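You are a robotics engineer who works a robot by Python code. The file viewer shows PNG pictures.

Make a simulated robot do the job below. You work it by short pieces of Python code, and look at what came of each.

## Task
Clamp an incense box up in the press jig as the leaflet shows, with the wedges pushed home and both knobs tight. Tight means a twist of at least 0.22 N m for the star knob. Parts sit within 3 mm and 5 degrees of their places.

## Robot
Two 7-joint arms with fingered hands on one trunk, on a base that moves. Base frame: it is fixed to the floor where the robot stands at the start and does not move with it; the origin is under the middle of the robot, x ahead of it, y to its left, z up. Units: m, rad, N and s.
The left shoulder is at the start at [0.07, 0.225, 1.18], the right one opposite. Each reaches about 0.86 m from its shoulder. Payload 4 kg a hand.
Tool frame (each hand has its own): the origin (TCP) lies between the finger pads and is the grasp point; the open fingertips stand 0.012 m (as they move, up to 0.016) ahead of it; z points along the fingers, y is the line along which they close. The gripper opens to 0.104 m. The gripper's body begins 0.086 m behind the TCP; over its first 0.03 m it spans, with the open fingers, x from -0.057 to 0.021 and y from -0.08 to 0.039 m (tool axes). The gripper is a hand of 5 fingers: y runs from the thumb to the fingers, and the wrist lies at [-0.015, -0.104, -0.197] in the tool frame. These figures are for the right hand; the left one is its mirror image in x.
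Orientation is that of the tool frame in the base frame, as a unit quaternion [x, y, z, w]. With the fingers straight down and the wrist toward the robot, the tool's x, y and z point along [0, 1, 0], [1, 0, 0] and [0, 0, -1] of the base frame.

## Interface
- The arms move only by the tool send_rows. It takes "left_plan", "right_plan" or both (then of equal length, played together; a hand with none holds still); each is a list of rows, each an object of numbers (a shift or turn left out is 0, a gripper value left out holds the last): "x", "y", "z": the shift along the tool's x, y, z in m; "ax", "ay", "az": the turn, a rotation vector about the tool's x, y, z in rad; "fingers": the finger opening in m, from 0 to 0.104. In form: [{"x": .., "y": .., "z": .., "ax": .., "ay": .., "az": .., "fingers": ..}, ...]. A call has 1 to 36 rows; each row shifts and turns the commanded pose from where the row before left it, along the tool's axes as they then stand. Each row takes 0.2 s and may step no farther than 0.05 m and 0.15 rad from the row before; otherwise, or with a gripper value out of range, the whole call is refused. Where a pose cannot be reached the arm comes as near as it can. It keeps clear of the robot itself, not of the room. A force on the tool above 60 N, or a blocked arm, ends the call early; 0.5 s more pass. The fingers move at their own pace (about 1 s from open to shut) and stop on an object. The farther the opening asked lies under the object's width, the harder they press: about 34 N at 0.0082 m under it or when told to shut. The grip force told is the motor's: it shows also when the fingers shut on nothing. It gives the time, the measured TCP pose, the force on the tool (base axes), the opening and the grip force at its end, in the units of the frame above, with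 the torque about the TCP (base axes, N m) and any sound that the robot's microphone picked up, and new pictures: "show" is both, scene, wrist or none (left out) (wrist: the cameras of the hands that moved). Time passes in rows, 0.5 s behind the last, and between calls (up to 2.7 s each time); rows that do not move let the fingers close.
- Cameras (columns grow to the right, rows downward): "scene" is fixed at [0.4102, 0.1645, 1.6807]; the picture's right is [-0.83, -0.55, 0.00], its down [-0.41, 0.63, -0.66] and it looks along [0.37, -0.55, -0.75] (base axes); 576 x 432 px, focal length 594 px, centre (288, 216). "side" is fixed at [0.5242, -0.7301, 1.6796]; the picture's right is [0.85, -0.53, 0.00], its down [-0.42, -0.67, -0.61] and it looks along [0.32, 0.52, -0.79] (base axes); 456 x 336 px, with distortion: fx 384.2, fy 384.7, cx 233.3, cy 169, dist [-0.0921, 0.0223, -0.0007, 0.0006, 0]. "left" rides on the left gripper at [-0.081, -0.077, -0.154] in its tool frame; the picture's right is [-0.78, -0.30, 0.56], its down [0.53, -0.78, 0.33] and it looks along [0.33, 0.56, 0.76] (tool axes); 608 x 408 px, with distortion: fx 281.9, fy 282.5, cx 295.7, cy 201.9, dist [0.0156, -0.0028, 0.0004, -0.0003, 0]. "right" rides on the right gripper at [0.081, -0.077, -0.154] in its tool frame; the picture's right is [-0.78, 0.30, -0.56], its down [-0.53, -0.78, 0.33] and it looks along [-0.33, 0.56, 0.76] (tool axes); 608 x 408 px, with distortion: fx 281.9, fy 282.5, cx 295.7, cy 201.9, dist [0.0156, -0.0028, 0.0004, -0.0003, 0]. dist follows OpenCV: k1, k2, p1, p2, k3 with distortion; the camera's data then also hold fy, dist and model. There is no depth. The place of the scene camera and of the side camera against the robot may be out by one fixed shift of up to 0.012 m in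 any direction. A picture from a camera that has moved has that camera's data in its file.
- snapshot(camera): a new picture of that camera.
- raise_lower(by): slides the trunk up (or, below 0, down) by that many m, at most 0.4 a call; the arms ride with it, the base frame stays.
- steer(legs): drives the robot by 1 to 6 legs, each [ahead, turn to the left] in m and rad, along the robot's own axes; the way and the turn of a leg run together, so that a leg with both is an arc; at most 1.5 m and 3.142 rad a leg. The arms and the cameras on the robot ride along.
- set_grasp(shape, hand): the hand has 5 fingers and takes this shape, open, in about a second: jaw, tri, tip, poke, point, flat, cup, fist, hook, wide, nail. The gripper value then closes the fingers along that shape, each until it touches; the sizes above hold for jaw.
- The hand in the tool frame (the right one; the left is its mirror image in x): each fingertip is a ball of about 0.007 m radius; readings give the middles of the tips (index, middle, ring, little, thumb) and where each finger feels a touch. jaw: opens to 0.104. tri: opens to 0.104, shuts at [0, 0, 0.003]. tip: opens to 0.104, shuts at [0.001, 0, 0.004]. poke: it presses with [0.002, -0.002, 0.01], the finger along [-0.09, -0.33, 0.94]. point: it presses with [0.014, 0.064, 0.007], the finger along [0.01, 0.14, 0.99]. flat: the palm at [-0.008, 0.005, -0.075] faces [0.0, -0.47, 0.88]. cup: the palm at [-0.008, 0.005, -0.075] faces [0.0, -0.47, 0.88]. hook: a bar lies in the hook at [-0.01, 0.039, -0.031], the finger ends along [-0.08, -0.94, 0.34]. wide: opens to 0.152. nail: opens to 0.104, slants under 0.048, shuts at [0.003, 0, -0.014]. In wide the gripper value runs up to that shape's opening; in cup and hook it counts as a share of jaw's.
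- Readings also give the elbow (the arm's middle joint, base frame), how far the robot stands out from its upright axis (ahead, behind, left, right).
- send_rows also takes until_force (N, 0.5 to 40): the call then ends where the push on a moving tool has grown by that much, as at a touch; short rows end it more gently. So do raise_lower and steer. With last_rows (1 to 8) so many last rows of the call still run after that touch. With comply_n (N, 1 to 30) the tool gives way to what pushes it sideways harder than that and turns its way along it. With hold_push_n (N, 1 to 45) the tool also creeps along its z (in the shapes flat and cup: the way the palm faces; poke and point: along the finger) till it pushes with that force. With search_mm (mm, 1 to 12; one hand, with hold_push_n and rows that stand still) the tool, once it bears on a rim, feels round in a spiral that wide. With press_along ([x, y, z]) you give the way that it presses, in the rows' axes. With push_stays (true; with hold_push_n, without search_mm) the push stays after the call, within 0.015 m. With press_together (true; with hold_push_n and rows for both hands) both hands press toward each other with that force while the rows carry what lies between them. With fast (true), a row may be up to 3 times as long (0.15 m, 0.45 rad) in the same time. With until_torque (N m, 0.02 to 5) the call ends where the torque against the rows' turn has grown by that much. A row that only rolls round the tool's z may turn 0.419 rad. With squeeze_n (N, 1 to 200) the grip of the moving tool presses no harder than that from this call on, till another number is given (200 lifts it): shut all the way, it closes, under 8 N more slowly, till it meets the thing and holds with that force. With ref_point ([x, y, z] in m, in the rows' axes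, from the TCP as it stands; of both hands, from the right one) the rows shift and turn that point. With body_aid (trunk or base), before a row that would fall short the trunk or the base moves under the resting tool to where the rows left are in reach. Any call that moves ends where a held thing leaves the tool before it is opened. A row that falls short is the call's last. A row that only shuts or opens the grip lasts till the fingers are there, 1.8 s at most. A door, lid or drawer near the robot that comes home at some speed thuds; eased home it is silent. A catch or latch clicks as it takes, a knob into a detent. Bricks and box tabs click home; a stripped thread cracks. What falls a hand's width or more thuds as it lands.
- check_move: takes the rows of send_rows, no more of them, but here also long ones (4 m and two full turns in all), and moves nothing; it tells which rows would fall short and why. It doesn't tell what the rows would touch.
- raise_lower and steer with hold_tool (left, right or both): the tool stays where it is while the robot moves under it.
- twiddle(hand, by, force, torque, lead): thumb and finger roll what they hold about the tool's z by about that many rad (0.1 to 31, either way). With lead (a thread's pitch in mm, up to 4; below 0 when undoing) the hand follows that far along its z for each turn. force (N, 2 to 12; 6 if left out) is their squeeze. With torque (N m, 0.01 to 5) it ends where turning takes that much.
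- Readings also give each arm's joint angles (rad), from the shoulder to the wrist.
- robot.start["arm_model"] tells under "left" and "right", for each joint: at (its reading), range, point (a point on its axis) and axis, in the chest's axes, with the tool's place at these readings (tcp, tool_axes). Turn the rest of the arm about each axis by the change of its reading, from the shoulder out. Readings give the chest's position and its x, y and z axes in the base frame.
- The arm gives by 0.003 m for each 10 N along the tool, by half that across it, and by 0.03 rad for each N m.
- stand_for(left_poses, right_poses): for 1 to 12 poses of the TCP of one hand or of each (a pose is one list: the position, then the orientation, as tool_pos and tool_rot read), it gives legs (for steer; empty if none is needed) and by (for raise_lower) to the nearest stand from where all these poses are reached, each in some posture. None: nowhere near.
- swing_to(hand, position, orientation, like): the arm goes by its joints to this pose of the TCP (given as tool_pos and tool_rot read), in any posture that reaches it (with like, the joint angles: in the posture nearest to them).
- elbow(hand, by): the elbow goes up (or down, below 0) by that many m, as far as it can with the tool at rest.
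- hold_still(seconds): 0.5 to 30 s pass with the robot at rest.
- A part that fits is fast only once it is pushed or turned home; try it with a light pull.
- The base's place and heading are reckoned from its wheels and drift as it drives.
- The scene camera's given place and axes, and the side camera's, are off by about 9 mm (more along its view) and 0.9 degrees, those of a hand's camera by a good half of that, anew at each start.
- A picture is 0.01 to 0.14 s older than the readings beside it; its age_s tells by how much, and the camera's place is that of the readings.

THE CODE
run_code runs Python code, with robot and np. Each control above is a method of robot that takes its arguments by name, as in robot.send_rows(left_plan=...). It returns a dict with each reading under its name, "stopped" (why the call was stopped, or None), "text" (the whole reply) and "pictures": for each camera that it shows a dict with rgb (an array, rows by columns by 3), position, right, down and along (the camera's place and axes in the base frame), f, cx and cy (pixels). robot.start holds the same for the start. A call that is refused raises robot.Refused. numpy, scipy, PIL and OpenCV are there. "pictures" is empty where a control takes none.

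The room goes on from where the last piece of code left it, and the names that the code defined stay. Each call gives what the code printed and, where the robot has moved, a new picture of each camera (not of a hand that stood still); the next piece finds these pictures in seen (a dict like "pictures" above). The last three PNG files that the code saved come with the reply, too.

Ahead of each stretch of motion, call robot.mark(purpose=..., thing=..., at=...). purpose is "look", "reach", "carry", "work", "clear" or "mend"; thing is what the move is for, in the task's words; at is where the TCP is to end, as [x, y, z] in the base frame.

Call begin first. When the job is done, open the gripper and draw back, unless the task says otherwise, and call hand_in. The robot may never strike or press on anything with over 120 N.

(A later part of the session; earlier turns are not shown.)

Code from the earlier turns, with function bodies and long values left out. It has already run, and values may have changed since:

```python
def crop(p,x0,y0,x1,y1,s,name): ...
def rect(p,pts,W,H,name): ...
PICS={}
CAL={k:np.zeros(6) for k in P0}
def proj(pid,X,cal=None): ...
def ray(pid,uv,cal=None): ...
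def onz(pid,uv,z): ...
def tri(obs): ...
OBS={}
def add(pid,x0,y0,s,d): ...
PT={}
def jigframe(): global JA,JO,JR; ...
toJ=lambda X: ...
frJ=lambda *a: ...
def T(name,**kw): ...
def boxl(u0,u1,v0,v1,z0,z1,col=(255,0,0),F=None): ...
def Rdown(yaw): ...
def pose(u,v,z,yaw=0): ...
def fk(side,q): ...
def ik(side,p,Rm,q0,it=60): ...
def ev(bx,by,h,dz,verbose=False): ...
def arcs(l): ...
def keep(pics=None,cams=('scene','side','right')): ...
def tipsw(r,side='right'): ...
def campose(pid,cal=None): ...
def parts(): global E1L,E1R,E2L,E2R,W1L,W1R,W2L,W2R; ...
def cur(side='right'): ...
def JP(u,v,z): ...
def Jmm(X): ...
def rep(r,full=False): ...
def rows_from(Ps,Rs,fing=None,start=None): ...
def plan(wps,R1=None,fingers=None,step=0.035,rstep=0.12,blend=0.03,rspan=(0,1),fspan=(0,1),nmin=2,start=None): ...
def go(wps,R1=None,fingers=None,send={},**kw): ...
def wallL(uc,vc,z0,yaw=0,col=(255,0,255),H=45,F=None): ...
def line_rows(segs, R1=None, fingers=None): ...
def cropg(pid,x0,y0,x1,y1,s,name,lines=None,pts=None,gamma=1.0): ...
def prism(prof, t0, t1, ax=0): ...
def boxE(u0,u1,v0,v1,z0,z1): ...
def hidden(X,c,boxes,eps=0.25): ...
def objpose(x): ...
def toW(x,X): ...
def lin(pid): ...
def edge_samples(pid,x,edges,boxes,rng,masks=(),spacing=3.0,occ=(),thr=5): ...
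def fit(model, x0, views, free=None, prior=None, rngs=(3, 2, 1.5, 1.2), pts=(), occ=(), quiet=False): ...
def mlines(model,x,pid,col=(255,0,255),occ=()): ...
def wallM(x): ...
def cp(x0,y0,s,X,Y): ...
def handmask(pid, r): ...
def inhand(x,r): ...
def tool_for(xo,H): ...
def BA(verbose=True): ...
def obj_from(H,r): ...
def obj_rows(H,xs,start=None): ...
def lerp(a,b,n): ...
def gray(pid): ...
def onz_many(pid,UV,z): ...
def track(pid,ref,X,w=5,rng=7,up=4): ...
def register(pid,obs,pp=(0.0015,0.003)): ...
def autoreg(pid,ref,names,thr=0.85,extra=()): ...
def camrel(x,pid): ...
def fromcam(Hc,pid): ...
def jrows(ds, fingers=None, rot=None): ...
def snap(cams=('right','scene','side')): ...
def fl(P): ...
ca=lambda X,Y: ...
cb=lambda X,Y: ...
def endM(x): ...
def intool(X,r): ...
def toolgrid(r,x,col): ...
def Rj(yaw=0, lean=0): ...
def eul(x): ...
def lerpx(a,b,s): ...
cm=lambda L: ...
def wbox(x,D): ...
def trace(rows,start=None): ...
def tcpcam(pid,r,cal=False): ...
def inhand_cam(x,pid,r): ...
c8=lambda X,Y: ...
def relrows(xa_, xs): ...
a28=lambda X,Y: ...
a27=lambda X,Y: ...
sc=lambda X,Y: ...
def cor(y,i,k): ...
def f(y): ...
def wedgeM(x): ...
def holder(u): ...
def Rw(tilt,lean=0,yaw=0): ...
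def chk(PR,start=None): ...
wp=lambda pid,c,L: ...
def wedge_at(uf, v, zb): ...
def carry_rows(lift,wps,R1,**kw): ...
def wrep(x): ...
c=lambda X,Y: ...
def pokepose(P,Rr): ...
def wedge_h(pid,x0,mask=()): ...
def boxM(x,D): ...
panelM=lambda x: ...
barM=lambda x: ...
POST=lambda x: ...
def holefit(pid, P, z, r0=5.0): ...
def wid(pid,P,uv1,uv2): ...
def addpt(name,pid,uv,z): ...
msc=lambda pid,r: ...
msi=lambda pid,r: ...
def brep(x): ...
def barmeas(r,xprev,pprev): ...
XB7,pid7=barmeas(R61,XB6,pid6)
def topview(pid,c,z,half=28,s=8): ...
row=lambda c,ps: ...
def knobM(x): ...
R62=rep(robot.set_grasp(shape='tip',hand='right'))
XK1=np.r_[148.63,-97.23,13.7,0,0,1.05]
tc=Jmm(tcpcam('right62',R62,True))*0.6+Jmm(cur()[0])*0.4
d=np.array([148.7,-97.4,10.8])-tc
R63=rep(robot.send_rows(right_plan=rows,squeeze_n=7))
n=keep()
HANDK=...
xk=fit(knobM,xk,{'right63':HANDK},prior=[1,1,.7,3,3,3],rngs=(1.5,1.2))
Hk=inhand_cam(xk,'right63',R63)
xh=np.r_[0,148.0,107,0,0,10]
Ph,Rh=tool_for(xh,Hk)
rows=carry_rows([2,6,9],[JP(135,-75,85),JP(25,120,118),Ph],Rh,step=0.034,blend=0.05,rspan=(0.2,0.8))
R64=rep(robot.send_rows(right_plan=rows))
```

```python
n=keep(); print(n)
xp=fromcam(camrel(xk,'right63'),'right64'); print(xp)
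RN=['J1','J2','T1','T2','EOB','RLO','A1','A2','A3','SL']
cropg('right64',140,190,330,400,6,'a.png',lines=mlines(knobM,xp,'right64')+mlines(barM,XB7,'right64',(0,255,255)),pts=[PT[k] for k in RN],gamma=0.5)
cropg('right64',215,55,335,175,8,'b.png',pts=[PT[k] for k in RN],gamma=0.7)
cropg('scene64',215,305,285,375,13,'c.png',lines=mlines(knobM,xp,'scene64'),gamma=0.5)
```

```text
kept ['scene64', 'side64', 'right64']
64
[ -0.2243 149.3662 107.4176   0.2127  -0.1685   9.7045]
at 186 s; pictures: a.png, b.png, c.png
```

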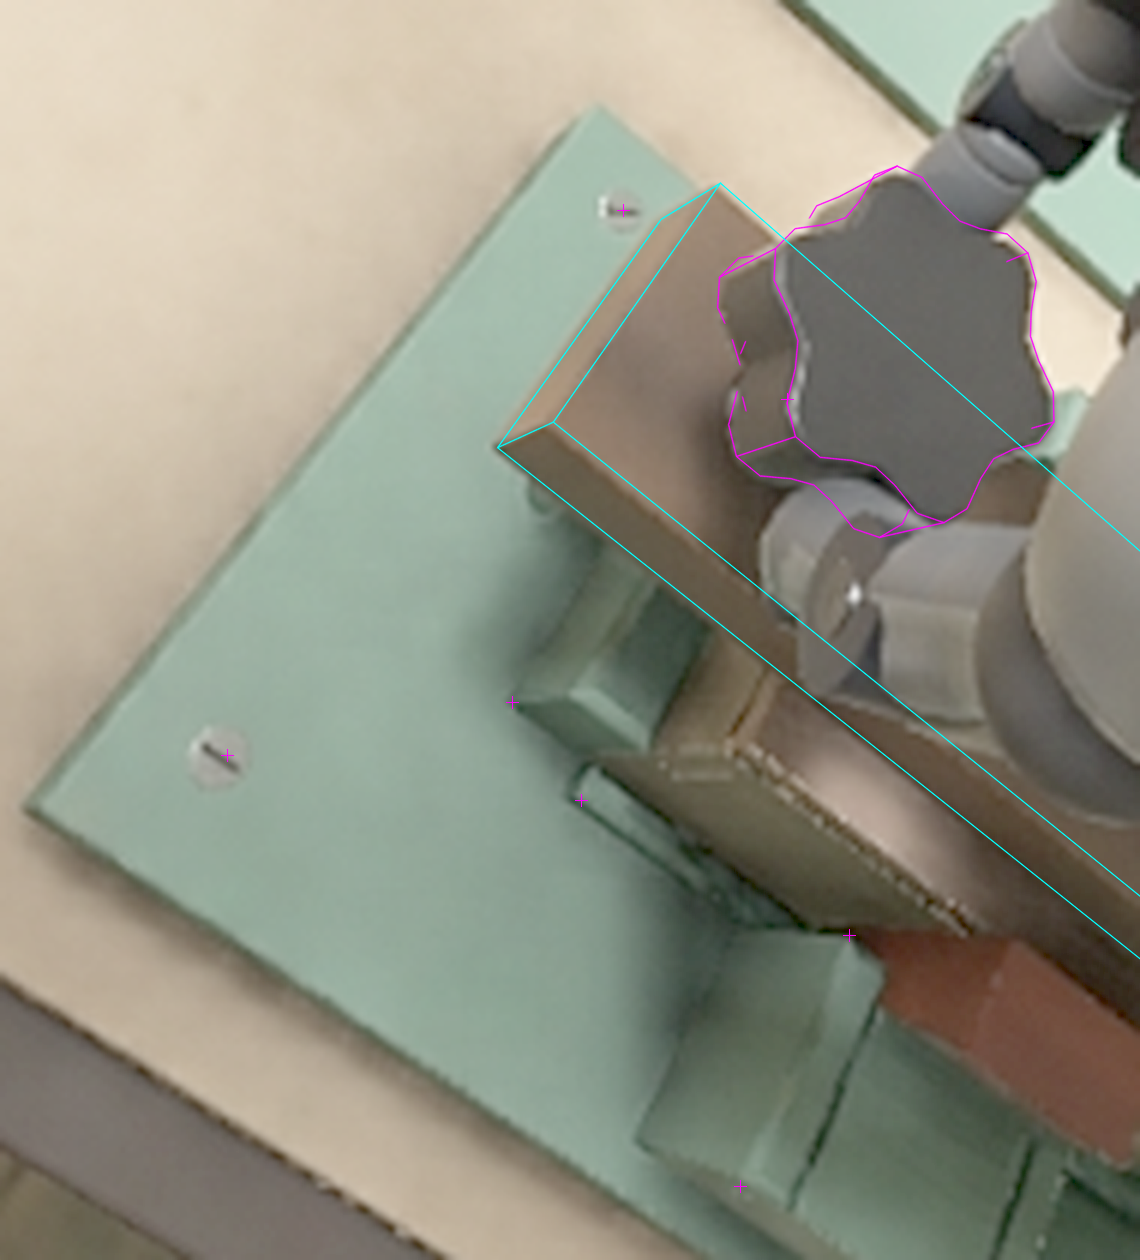

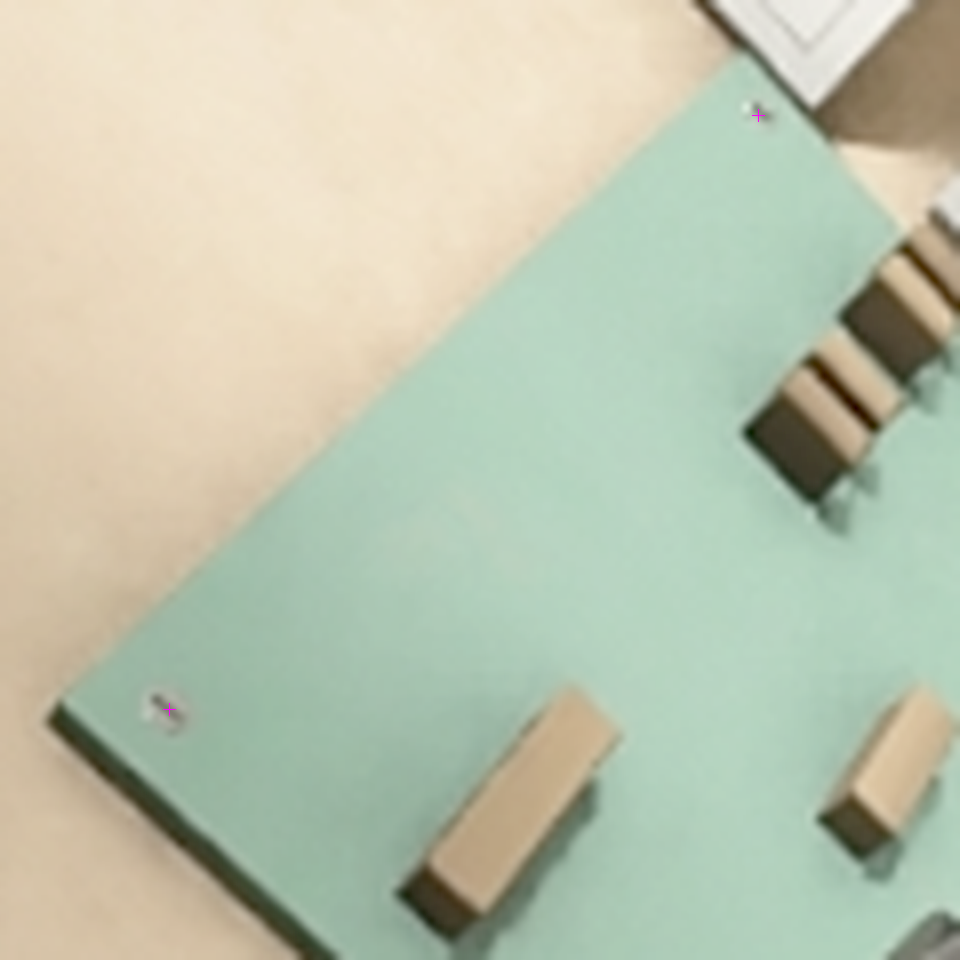

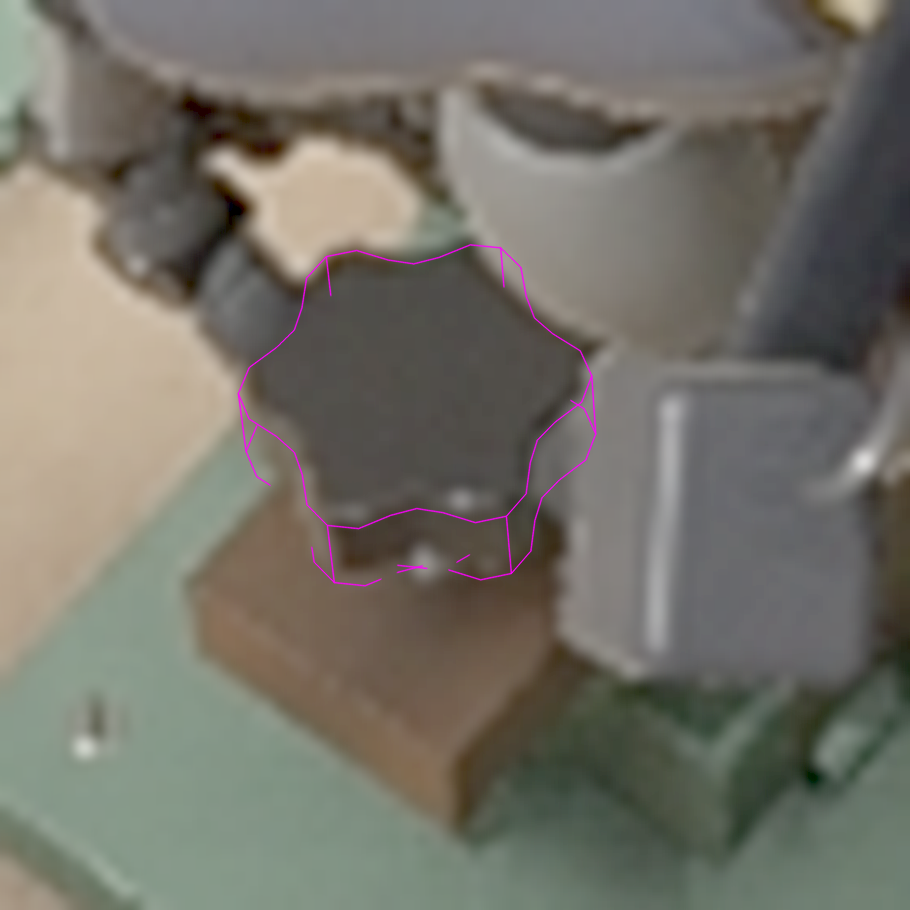

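```python
add('right64',140,190,6,{'J1':(620,210),'J2':(219,757)})
add('right64',215,55,8,{'T1':(758,114),'T2':(166,710)})
BA(False)
print({k:(np.round(Jmm(PT[k]),1).tolist(),round(float(np.linalg.norm(proj('right64',PT[k])[0]-OBS[k]['right64'])),1)) for k in OBS if 'right64' in OBS[k]})
xp=fromcam(camrel(xk,'right63'),'right64'); print(xp)
cs=lambda L:[cp(215,305,13,a,b).tolist() for a,b in L]
SM=[cs([(430,50),(430,220),(520,290),(560,400),(530,440),(540,700),(900,700),(900,50)]),cs([(180,200),(310,260),(300,340),(240,390),(180,330)])]
xk2=fit(knobM,xp,{'right64':HANDK,'scene64':SM},prior=[1,1,1,2,2,3],rngs=(1.5,1.2))
def krep(x): print('hub bottom',np.round(Jmm(toW(x,(0,0,-23.8))[0]),1))
krep(xk2); print('tcp',Jmm(tcpcam('right64',R64,True)), 'in hand',inhand_cam(xk2,'right64',R64)[0]*1000)
cropg('right64',240,195,340,305,10,'a.png',lines=mlines(knobM,xk2,'right64'),gamma=0.5)
cropg('scene64',215,305,285,375,13,'c.png',lines=mlines(knobM,xk2,'scene64'),gamma=0.5)
```

```text
JO [ 0.7167 -0.3234  0.7983] JA -2.179701251329923 cost 112.09273450269502
{'J1': ([46.1, 165.1, 0.1], 0.1), 'J2': ([-55.8, 164.9, -0.0], 0.2), 'T1': ([353.0, 227.9, -9.7], 0.1), 'T2': ([127.2, 228.1, -9.8], 0.1)}
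[  0.3589 148.8928 107.3257   0.1848  -0.1574   9.7571]
fit [  0.36 148.4  106.96  -0.37   0.41  10.22] 
   sd [0.34 0.22 0.57 0.57 0.72 0.42] {'right64': 40, 'scene64': 32} med res px 0.16
hub bottom [  0.2 148.2  83.2]
tcp [  1.7445 147.2498 104.2984] in hand [ 1.3763 -1.1176 -2.6834]
at 186 s; pictures: a.png, c.png
```

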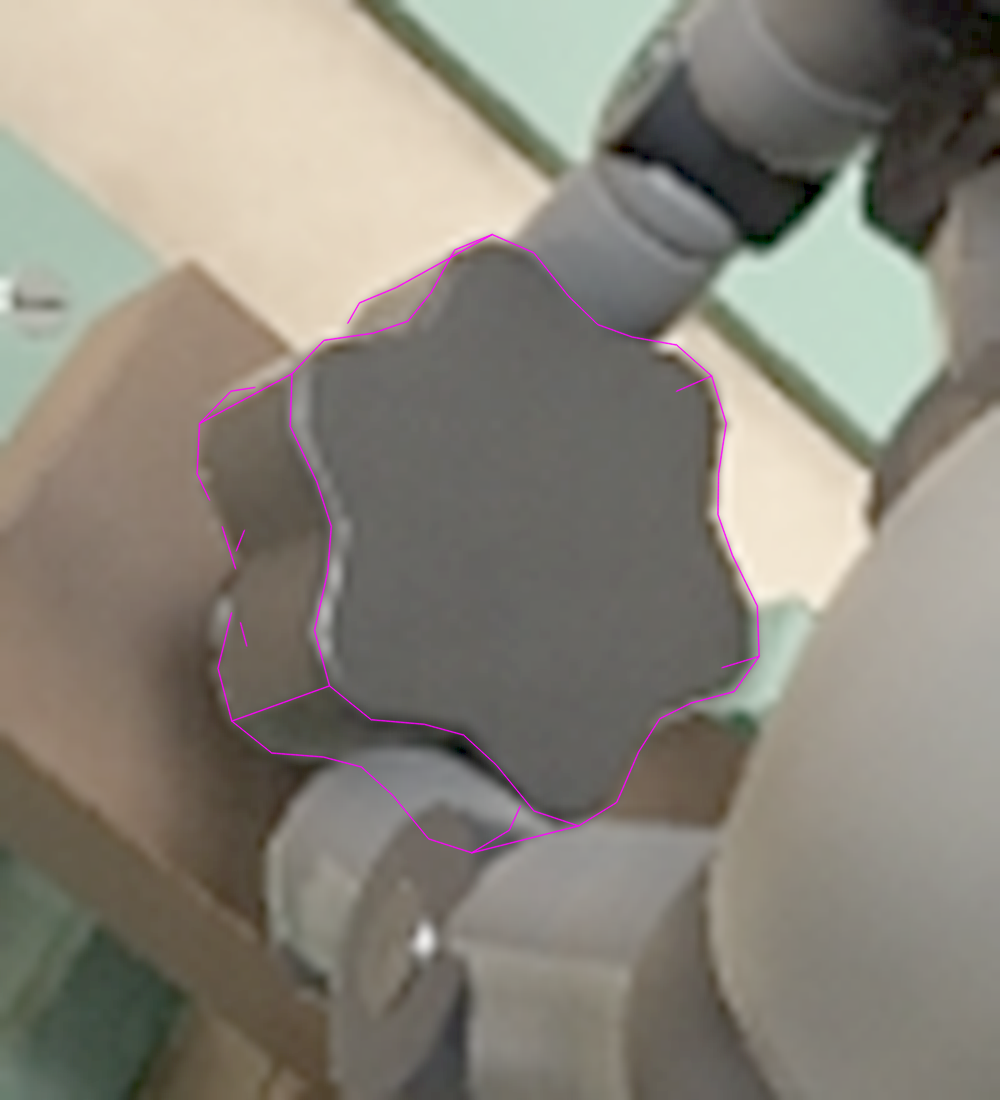

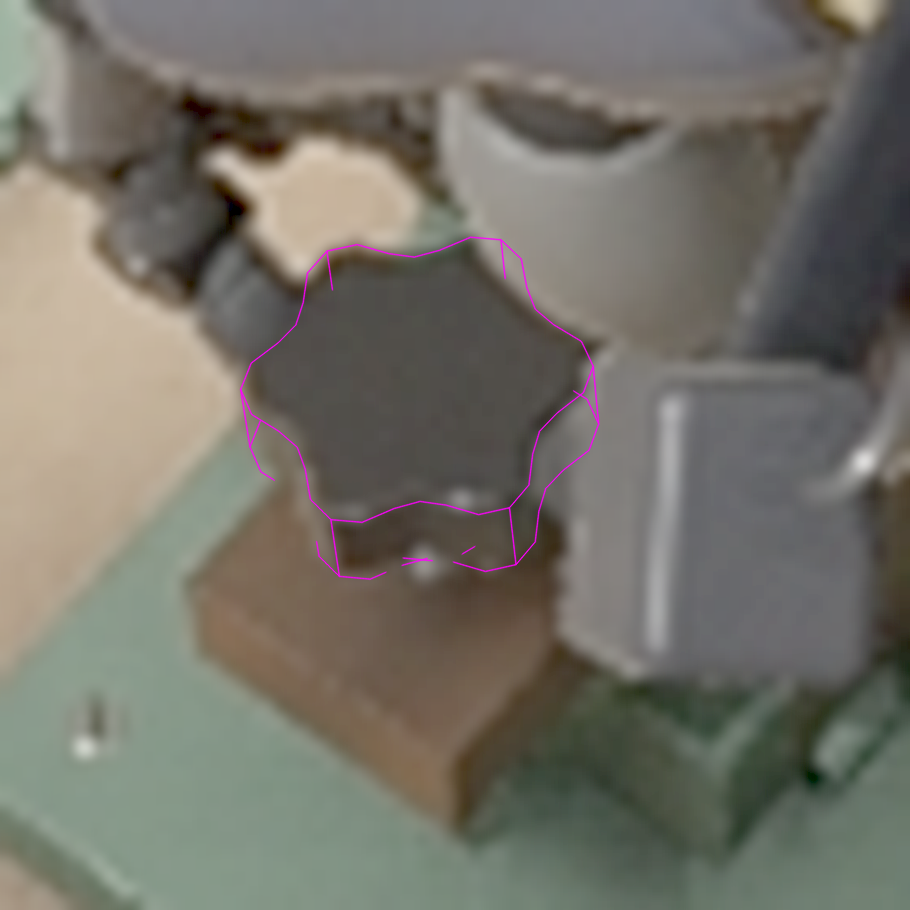

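```python
import inspect
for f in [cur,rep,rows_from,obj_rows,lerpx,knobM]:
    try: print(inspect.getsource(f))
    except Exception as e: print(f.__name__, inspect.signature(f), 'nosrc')
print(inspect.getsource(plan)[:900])
print(HANDK, SM)
print([k for k in PICS if k.endswith('64')])
cropg('right64',0,0,608,408,2,'a.png',lines=mlines(knobM,xk2,'right64'))
cropg('scene64',0,0,576,432,2,'b.png')
cropg('side64',0,0,456,336,2.5,'c.png')
```

```text
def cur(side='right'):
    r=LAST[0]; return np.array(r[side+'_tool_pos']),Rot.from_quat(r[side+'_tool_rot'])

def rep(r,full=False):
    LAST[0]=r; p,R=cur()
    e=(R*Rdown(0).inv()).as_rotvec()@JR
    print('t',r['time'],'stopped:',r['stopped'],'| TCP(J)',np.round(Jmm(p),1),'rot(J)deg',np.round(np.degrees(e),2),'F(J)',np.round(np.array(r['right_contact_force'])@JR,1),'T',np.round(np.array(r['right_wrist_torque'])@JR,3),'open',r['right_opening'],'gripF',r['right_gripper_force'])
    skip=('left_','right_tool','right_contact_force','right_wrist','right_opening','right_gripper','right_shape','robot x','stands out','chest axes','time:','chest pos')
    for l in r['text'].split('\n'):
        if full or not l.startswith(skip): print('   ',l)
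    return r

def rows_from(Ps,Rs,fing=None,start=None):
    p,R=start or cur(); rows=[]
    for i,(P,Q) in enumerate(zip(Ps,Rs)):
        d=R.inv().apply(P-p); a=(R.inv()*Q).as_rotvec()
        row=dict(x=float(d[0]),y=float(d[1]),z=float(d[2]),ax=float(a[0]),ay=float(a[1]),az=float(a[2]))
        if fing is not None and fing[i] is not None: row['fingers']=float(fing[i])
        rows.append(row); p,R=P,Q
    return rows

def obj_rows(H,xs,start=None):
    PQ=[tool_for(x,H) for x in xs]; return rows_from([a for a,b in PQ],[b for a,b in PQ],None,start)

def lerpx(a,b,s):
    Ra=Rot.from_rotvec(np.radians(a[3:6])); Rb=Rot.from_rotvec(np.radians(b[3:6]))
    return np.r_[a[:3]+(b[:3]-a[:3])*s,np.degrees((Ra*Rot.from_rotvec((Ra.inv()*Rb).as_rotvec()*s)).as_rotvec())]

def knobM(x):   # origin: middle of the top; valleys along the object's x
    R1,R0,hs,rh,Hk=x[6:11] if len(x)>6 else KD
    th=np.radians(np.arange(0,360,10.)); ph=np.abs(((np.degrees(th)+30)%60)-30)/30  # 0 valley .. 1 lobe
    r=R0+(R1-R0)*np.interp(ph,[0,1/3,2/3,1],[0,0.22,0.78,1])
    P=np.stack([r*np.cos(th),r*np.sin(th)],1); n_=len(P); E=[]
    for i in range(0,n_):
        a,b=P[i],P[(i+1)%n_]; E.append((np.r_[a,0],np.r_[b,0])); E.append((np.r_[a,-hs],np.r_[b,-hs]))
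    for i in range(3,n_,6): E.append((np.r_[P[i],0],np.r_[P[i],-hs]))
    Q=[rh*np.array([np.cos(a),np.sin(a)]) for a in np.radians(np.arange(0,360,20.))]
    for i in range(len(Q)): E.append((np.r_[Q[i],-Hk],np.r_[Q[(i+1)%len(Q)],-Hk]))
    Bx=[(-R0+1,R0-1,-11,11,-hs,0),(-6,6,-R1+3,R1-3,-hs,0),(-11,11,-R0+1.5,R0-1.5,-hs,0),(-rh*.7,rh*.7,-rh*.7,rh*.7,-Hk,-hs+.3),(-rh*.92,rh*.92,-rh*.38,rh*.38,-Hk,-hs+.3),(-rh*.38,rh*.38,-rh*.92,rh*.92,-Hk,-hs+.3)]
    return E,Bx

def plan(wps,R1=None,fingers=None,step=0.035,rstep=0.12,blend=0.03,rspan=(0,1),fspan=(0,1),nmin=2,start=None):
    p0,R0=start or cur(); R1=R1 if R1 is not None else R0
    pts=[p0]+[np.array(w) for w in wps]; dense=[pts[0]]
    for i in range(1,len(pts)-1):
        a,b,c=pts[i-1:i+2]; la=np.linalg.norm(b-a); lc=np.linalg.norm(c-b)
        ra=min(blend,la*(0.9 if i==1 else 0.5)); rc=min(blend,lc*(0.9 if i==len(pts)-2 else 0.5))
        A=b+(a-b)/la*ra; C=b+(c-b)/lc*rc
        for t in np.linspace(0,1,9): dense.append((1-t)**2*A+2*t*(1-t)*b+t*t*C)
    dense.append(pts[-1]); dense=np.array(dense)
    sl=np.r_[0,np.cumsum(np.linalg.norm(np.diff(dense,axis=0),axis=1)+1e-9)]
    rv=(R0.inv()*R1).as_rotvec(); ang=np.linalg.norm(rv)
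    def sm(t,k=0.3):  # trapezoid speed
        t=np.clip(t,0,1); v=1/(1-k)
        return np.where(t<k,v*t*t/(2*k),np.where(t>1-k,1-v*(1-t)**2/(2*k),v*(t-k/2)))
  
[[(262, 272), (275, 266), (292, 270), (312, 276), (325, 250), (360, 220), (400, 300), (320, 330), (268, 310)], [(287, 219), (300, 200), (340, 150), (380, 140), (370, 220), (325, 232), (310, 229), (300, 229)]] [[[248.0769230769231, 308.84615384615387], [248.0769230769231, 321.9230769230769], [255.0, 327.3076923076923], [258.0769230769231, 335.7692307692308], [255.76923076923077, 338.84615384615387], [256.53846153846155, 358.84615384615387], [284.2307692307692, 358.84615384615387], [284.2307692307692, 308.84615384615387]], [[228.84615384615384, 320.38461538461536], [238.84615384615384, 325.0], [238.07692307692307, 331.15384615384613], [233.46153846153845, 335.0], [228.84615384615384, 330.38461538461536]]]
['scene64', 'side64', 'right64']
at 186 s; pictures: a.png, b.png, c.png
```

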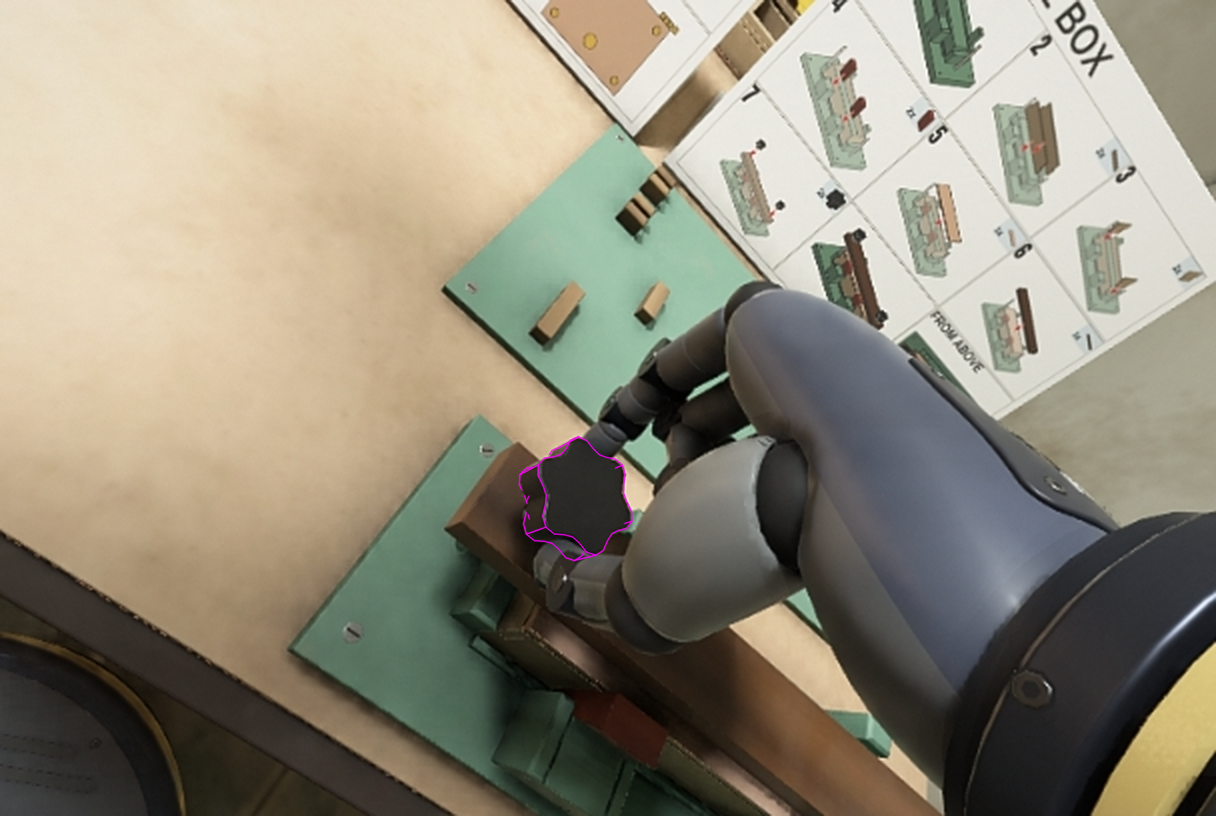

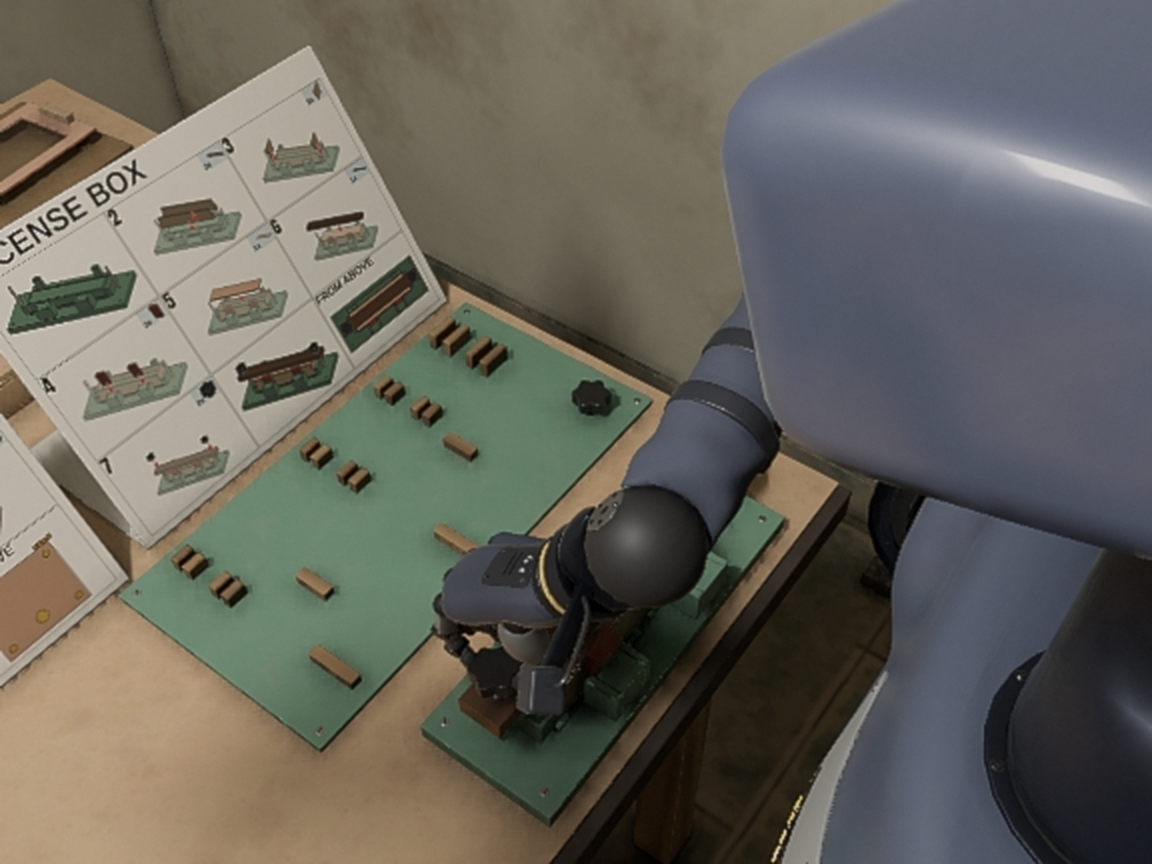

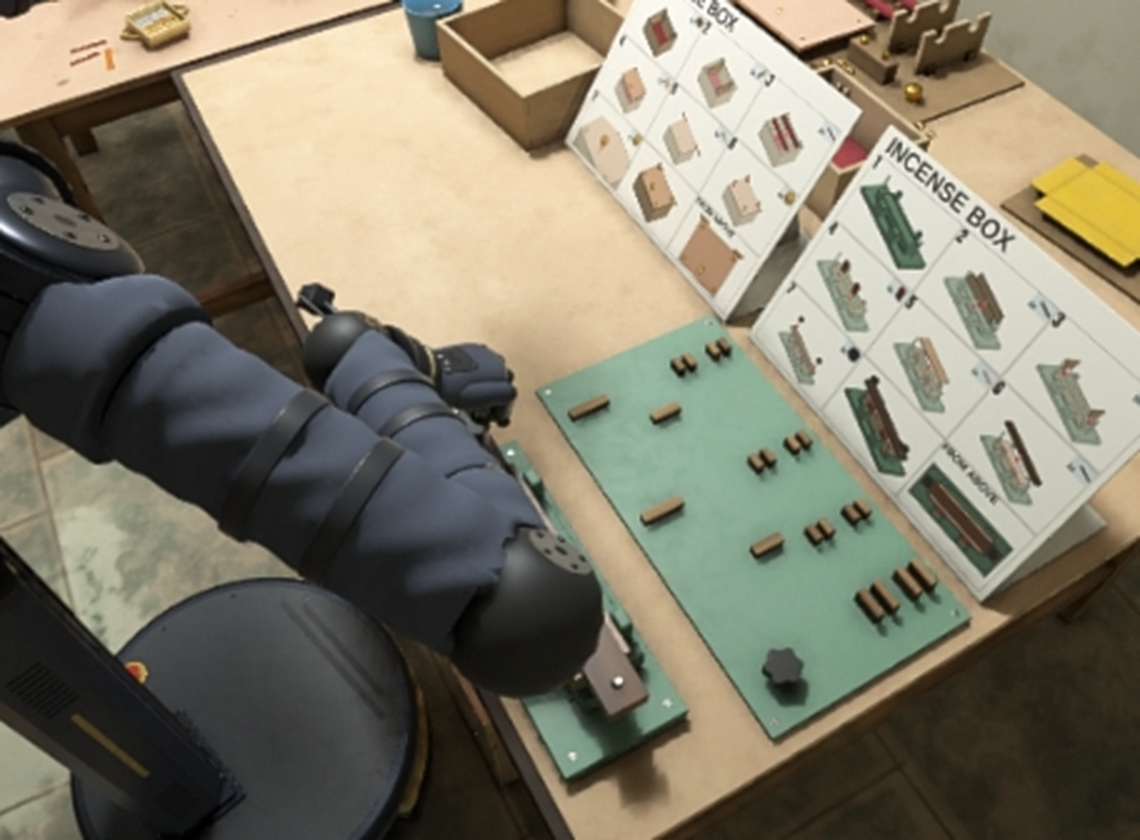

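```python
robot.mark(purpose='carry',thing='first knob',at=[float(v) for v in JP(1.4,147,94)])
rows=jrows([(-0.2,-0.1,-3),(0,0,-3),(0,0,-1.5),(0,0,-1),(0,0,-1),(0,0,-1),(0,0,-1),(0,0,-1),(0,0,-1)])
R65=rep(robot.send_rows(right_plan=rows,until_force=2.5,show='both')); n=keep(R65['pictures'])
cropg('right%d'%n,200,170,400,330,6,'a.png',gamma=0.7)
cropg('scene%d'%n,200,290,320,400,9,'b.png',gamma=0.7)
```

```text
t 187.2 stopped: stopped in row 5 (right hand): the force on the tool changed by as much as was asked; the commanded pose now lies on the row's line, as far along as the tool got | TCP(J) [  2.3 147.4  94.5] rot(J)deg [ 0.02 -0.81 10.37] F(J) [-0.7 -0.  -2.3] T [0.009 0.03  0.03 ] open 0.033 gripF 6.9
    right_fingertips: [[-0.0003, 0.0221, 0.0037], [-0.0088, -0.0019, -0.0593], [-0.0247, -0.0042, -0.0648], [-0.0372, -0.0046, -0.0716], [0.0004, -0.0251, 0.0019]]
    right_touch: [[0.0003, 0.0178, 0.0034], -, -, -, [-0.0004, -0.0195, 0.0026]]
    right_joint angles: [0.719, 1.133, -1.567, 2.396, 0.066, -1.318, 1.62]
    right_elbow: [0.6107, -0.5052, 1.1714]
    right joints allow a turn about the tool's z of: [1.396, -1.047]
    trunk travel left (down, up): [-0.788, 0.152]
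    stopped in row 5 (right hand): the force on the tool changed by as much as was asked; the commanded pose now lies on the row's line, as far along as the tool got
kept ['scene65', 'right65']
at 187 s; pictures: scene, right, side, a.png, b.png
```

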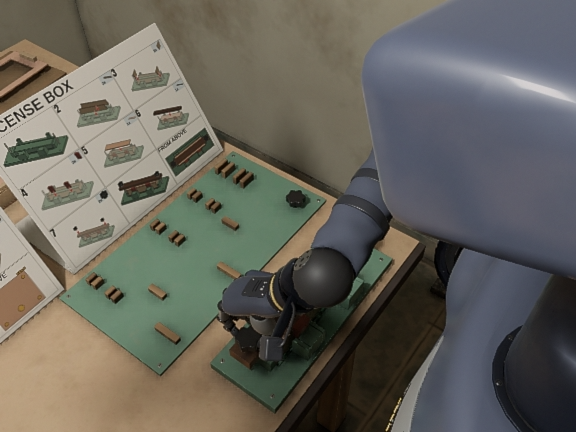

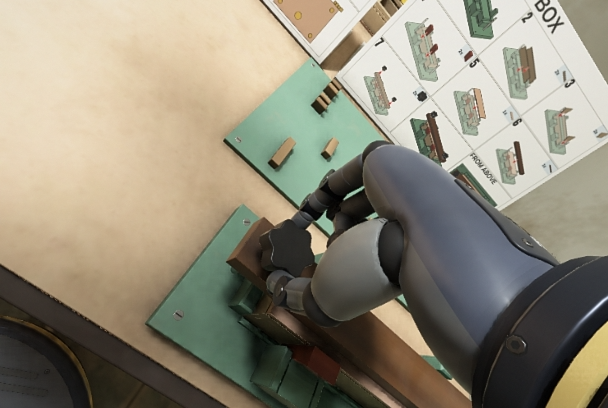

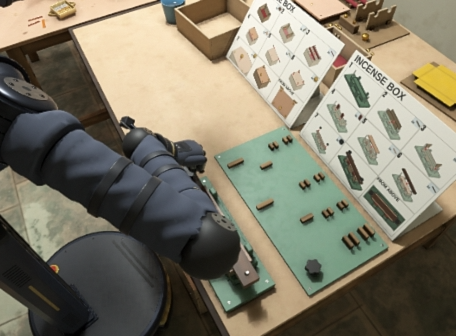

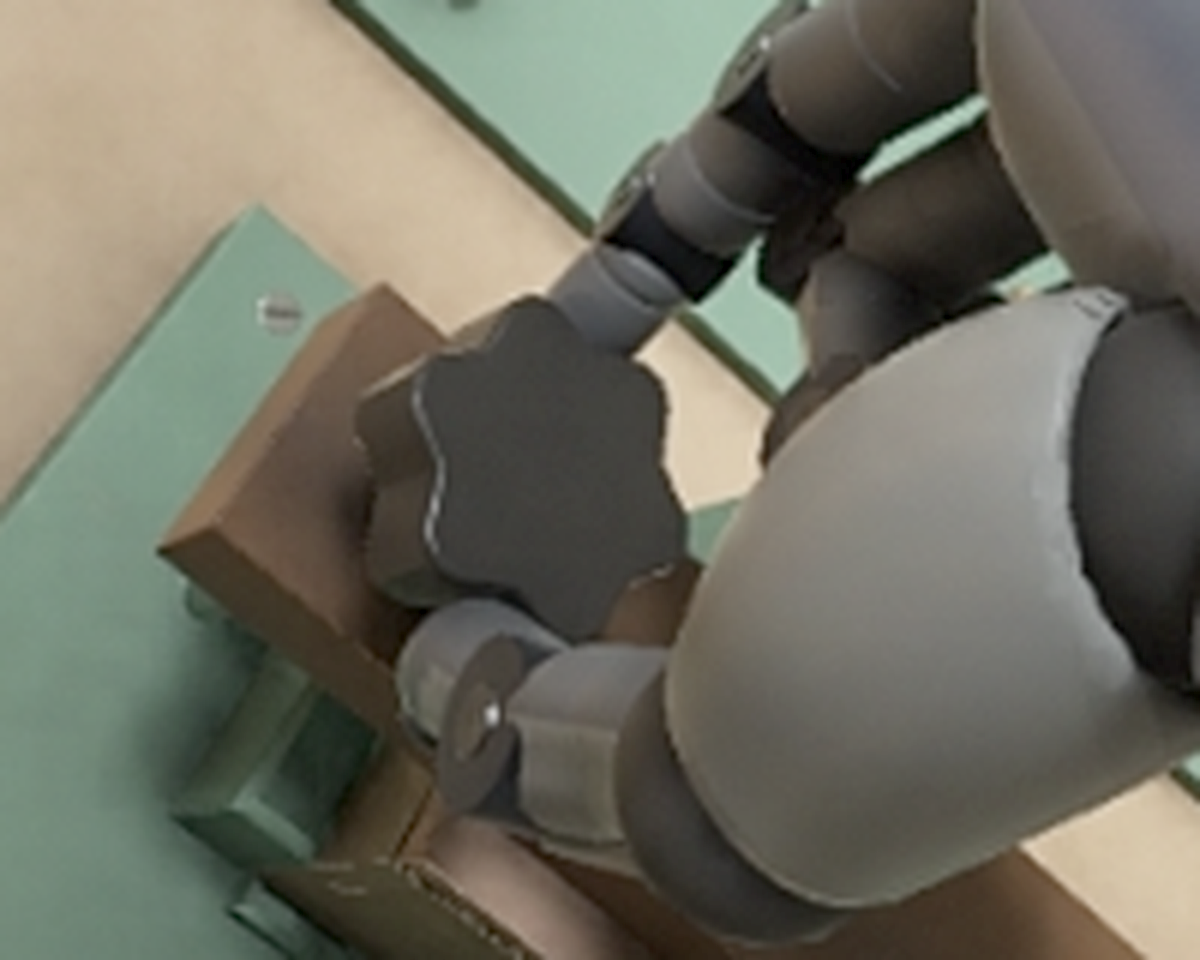

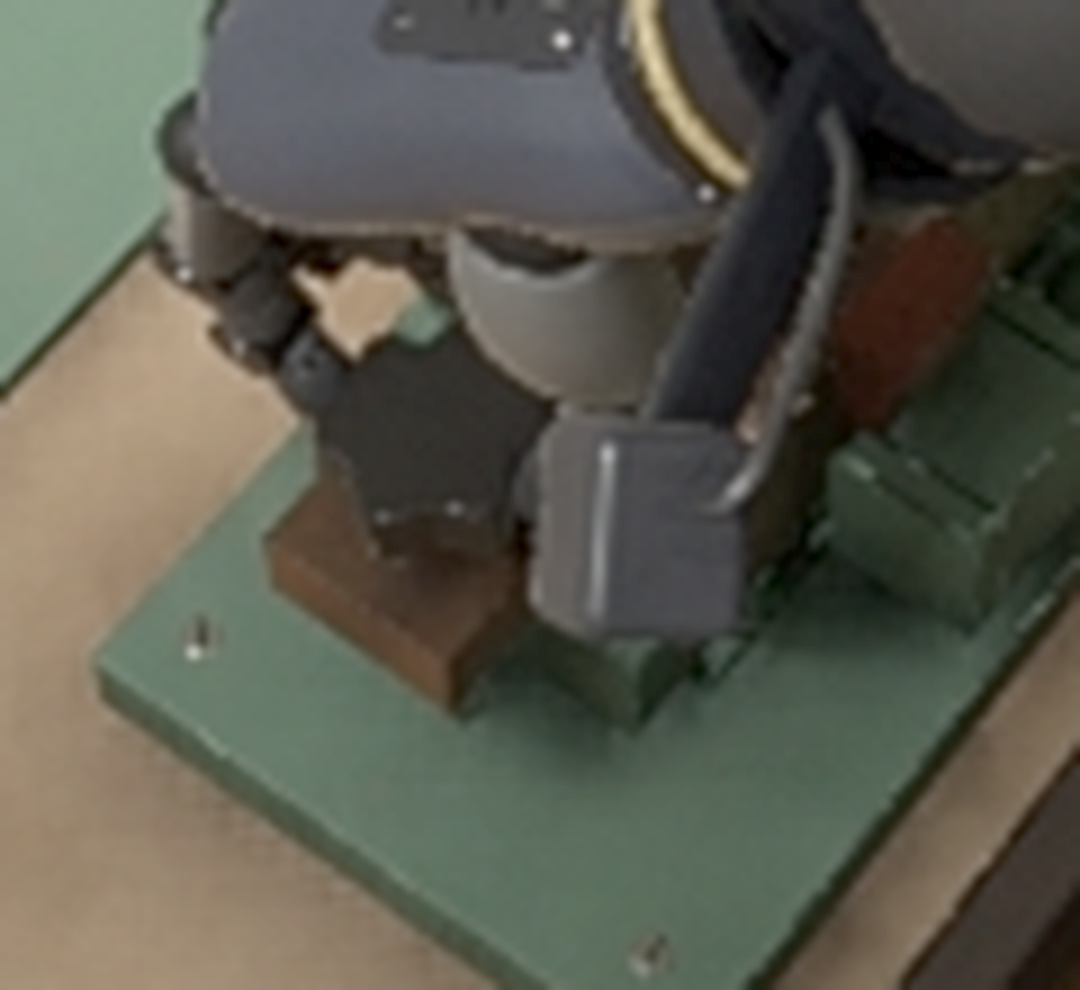

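```python
n=keep()
pid='right%d'%n
autoreg(pid,'right64',[k for k in PT if k[0] in 'JTA' or k in('BLL','BLR')],0.85)
x0=xk2.copy(); x0[2]-=9.8
xk3=fit(knobM,x0,{pid:HANDK,'scene%d'%n:SM},prior=[3,3,3,4,4,8]); krep(xk3)
xk3b=fit(knobM,x0,{pid:HANDK},prior=[3,3,3,4,4,8]); krep(xk3b)
print(inhand_cam(xk3,pid,R65)[0]*1000)
cropg(pid,200,170,400,330,6,'a.png',gamma=0.7,lines=mlines(knobM,xk3,pid))
cropg('scene%d'%n,200,290,320,400,9,'b.png',gamma=0.7,lines=mlines(knobM,xk3,'scene%d'%n))
```

```text
kept ['scene66', 'side66', 'right66']
[('J1', 0.92), ('J2', 0.96), ('J3', 0.96), ('T1', 0.98), ('T3', 0.96), ('T4', 0.98), ('A1', 0.9), ('A3', 0.97)]
reg right66 shift(J,mm) [-2.7  5.8 -3.9] rot mrad [ 1.4 21.3 -8.6] res [0.4 0.3 6.1 0.7 5.4 0.5 1.7 1. ]
fit [ -0.15 149.05  95.58  -0.55   0.23  10.65] 
   sd [0.44 0.28 0.71 0.63 0.71 0.43] {'right66': 40, 'scene66': 23} med res px 0.18
hub bottom [ -0.2 148.8  71.8]
fit [ -0.4  149.2   95.91  -0.41   0.42  10.61] 
   sd [0.48 0.3  0.76 0.63 0.77 0.43] {'right66': 41} med res px 0.11
hub bottom [ -0.6 149.   72.1]
[-1.7713  0.1158 -3.8046]
at 187 s; pictures: a.png, b.png
```

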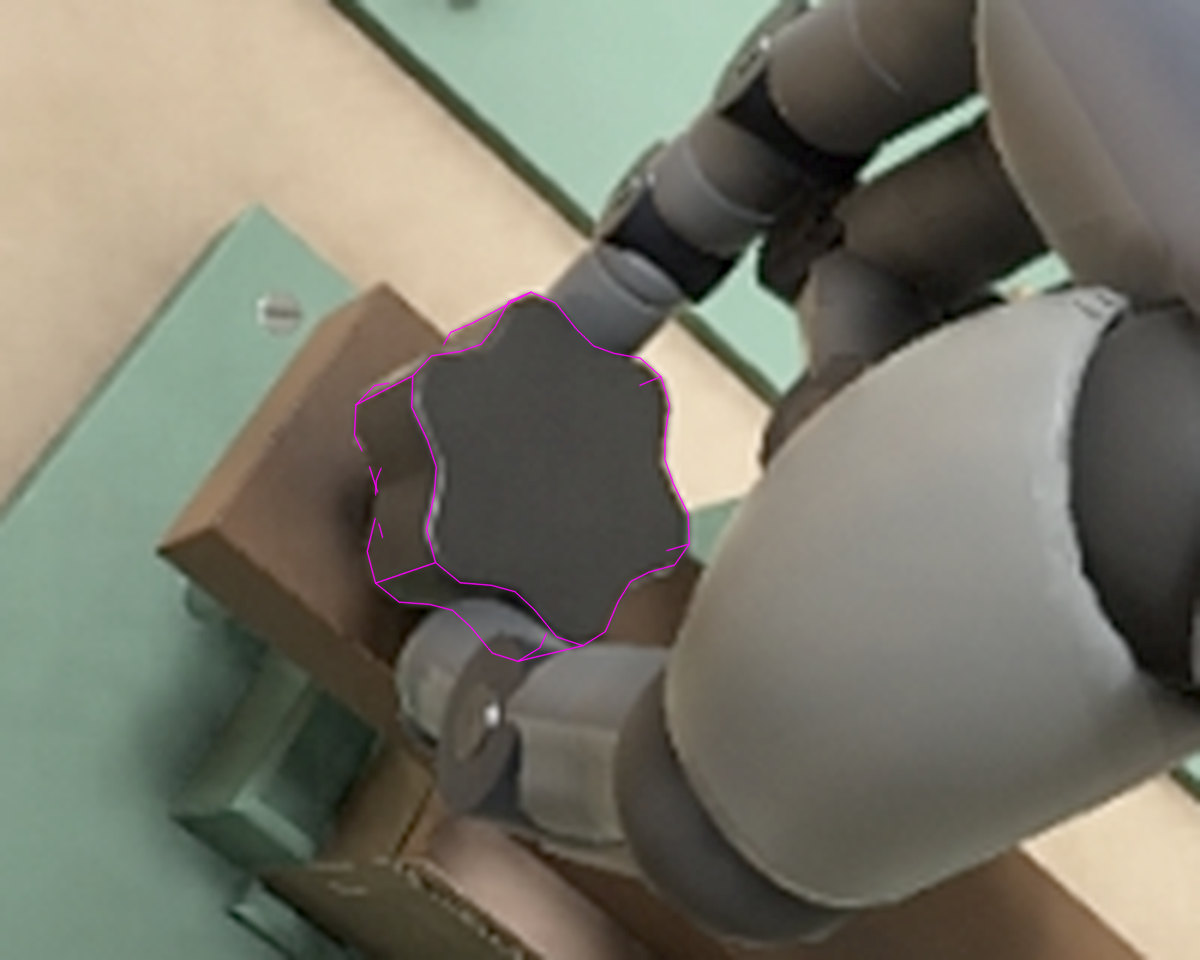

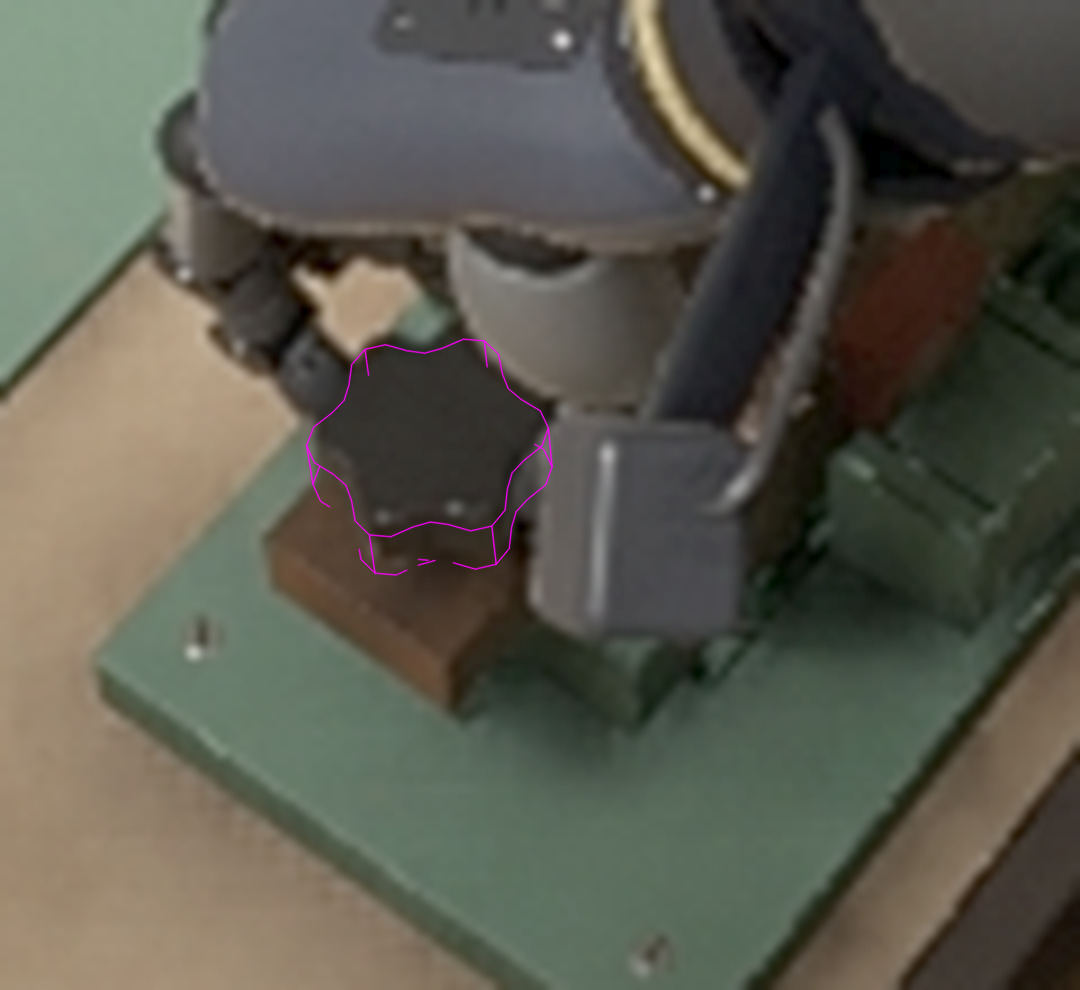

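```python
print({k:np.round(Jmm(v),1) for k,v in PT.items()})
cropg(pid,0,0,608,408,2,'a.png',pts=list(PT.values()))
print({k:np.round(proj(pid,v)[0],1) for k,v in PT.items()})
print(np.round(CAL['right64'],4), np.round(CAL[pid],4))
```

```text
{'J1': array([ 46.1, 165.1,   0.1]), 'J2': array([-55.8, 164.9,  -0. ]), 'J3': array([  46.2, -164.6,   -0. ]), 'J4': array([ -55.9, -165. ,   -0. ]), 'T1': array([353. , 227.9,  -9.7]), 'T2': array([127.2, 228.1,  -9.8]), 'T3': array([ 351.8, -227.2,   -9.7]), 'T4': array([ 126.8, -227.4,   -9.8]), 'SL': array([ -0. , 148. ,  75.6]), 'SR': array([   0. , -148. ,   75.8]), 'HL': array([228. , 178. ,  20.2]), 'HR': array([ 227.9, -117.7,   20.2]), 'P1': array([184. , 219.5,   6.8]), 'P2': array([126.2, 219.1,   6.8]), 'P4': array([126.5, -19.6,   6.8]), 'P3': array([183.8, -19.9,   6.8]), 'K1': array([148.4, -97.1,  11.7]), 'K2': array([ 157.9, -191.4,   11.7]), 'WA': array([201. ,  62.5,  36.6]), 'WB': array([194.9,  62.3,  36.5]), 'WC': array([194.6,  67.5,  -5.3]), 'WD': array([ 198.8, -165.4,   35. ]), 'C1': array([ 23.6, 114.3,  24.9]), 'C2': array([-23.4, 114.1,  25. ]), 'BLL': array([-39.9,  75.3,  33.5]), 'BLR': array([-39.9,  45. ,  33.5]), 'PFL': array([ 59.7, 179.6,  -1.5]), 'C4': array([ -23.1, -114.4,   25. ]), 'BRL': array([-39.7, -44.7,  33.5]), 'BRR': array([-39.8, -74.8,  33.4]), 'C3': array([  22.4, -114.1,   25. ]), 'EOT': array([-29.7, 134.1,  24.9]), 'EOB': array([-29. , 134.6,   0.4]), 'EIT': array([-27.9, 121. ,  21.6]), 'RLO': array([-35.6, 119.3,   5.6]), 'A1': array([-67.4,  83.2,  31.6]), 'A2': array([-65.4,  35.8,  31.6]), 'A3': array([-35. ,  83.8,  31.6]), 'A4': array([-65.5, -36.8,  -0. ]), 'A5': array([-65.3, -84.6,  31.6])}
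(verbose=True)
{'J1': array([246.6, 221.8]), 'J2': array([178.8, 315.1]), 'J3': array([436.2, 387.4]), 'J4': array([426.8, 491.5]), 'T1': array([312.4,  65.5]), 'T2': array([238.6, 138.6]), 'T3': array([465. , 240.9]), 'T4': array([459.1, 350.9]), 'SL': array([278. , 253.7]), 'SR': array([495.6, 442.9]), 'HL': array([316.7, 114.5]), 'HR': array([442.9, 251.9]), 'P1': array([274.1, 112.7]), 'P2': array([250.5, 137.6]), 'P4': array([383.8, 267.3]), 'P3': array([392.5, 235.4]), 'K1': array([423.8, 287.5]), 'K2': array([461.2, 318.7]), 'WA': array([375.8, 181.5]), 'WB': array([374.8, 184.4]), 'WC': array([349.4, 193. ]), 'WD': array([468.4, 284.2]), 'C1': array([286.3, 266.7]), 'C2': array([262.2, 312.6]), 'BLL': array([292.4, 358.2]), 'BLR': array([317.9, 377.5]), 'PFL': array([242.3, 203.6]), 'C4': array([424.2, 439.4]), 'BRL': array([385.1, 428.3]), 'BRR': array([405.1, 443.7]), 'C3': array([429.1, 391. ]), 'EOT': array([240.1, 305.7]), 'EOB': array([227.8, 306.3]), 'EIT': array([251.4, 313.1]), 'RLO': array([239.6, 323.2]), 'A1': array([268. , 390.1]), 'A2': array([312.7, 417.6]), 'A3': array([286.2, 346.5]), 'A4': array([344.8, 447.1]), 'A5': array([405.2, 482.8])}
[ 0.0005 -0.      0.0005  0.0002 -0.0001 -0.001 ] [-0.0075 -0.0007 -0.0001  0.0014  0.0213 -0.0086]
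at 187 s; pictures: a.png
```

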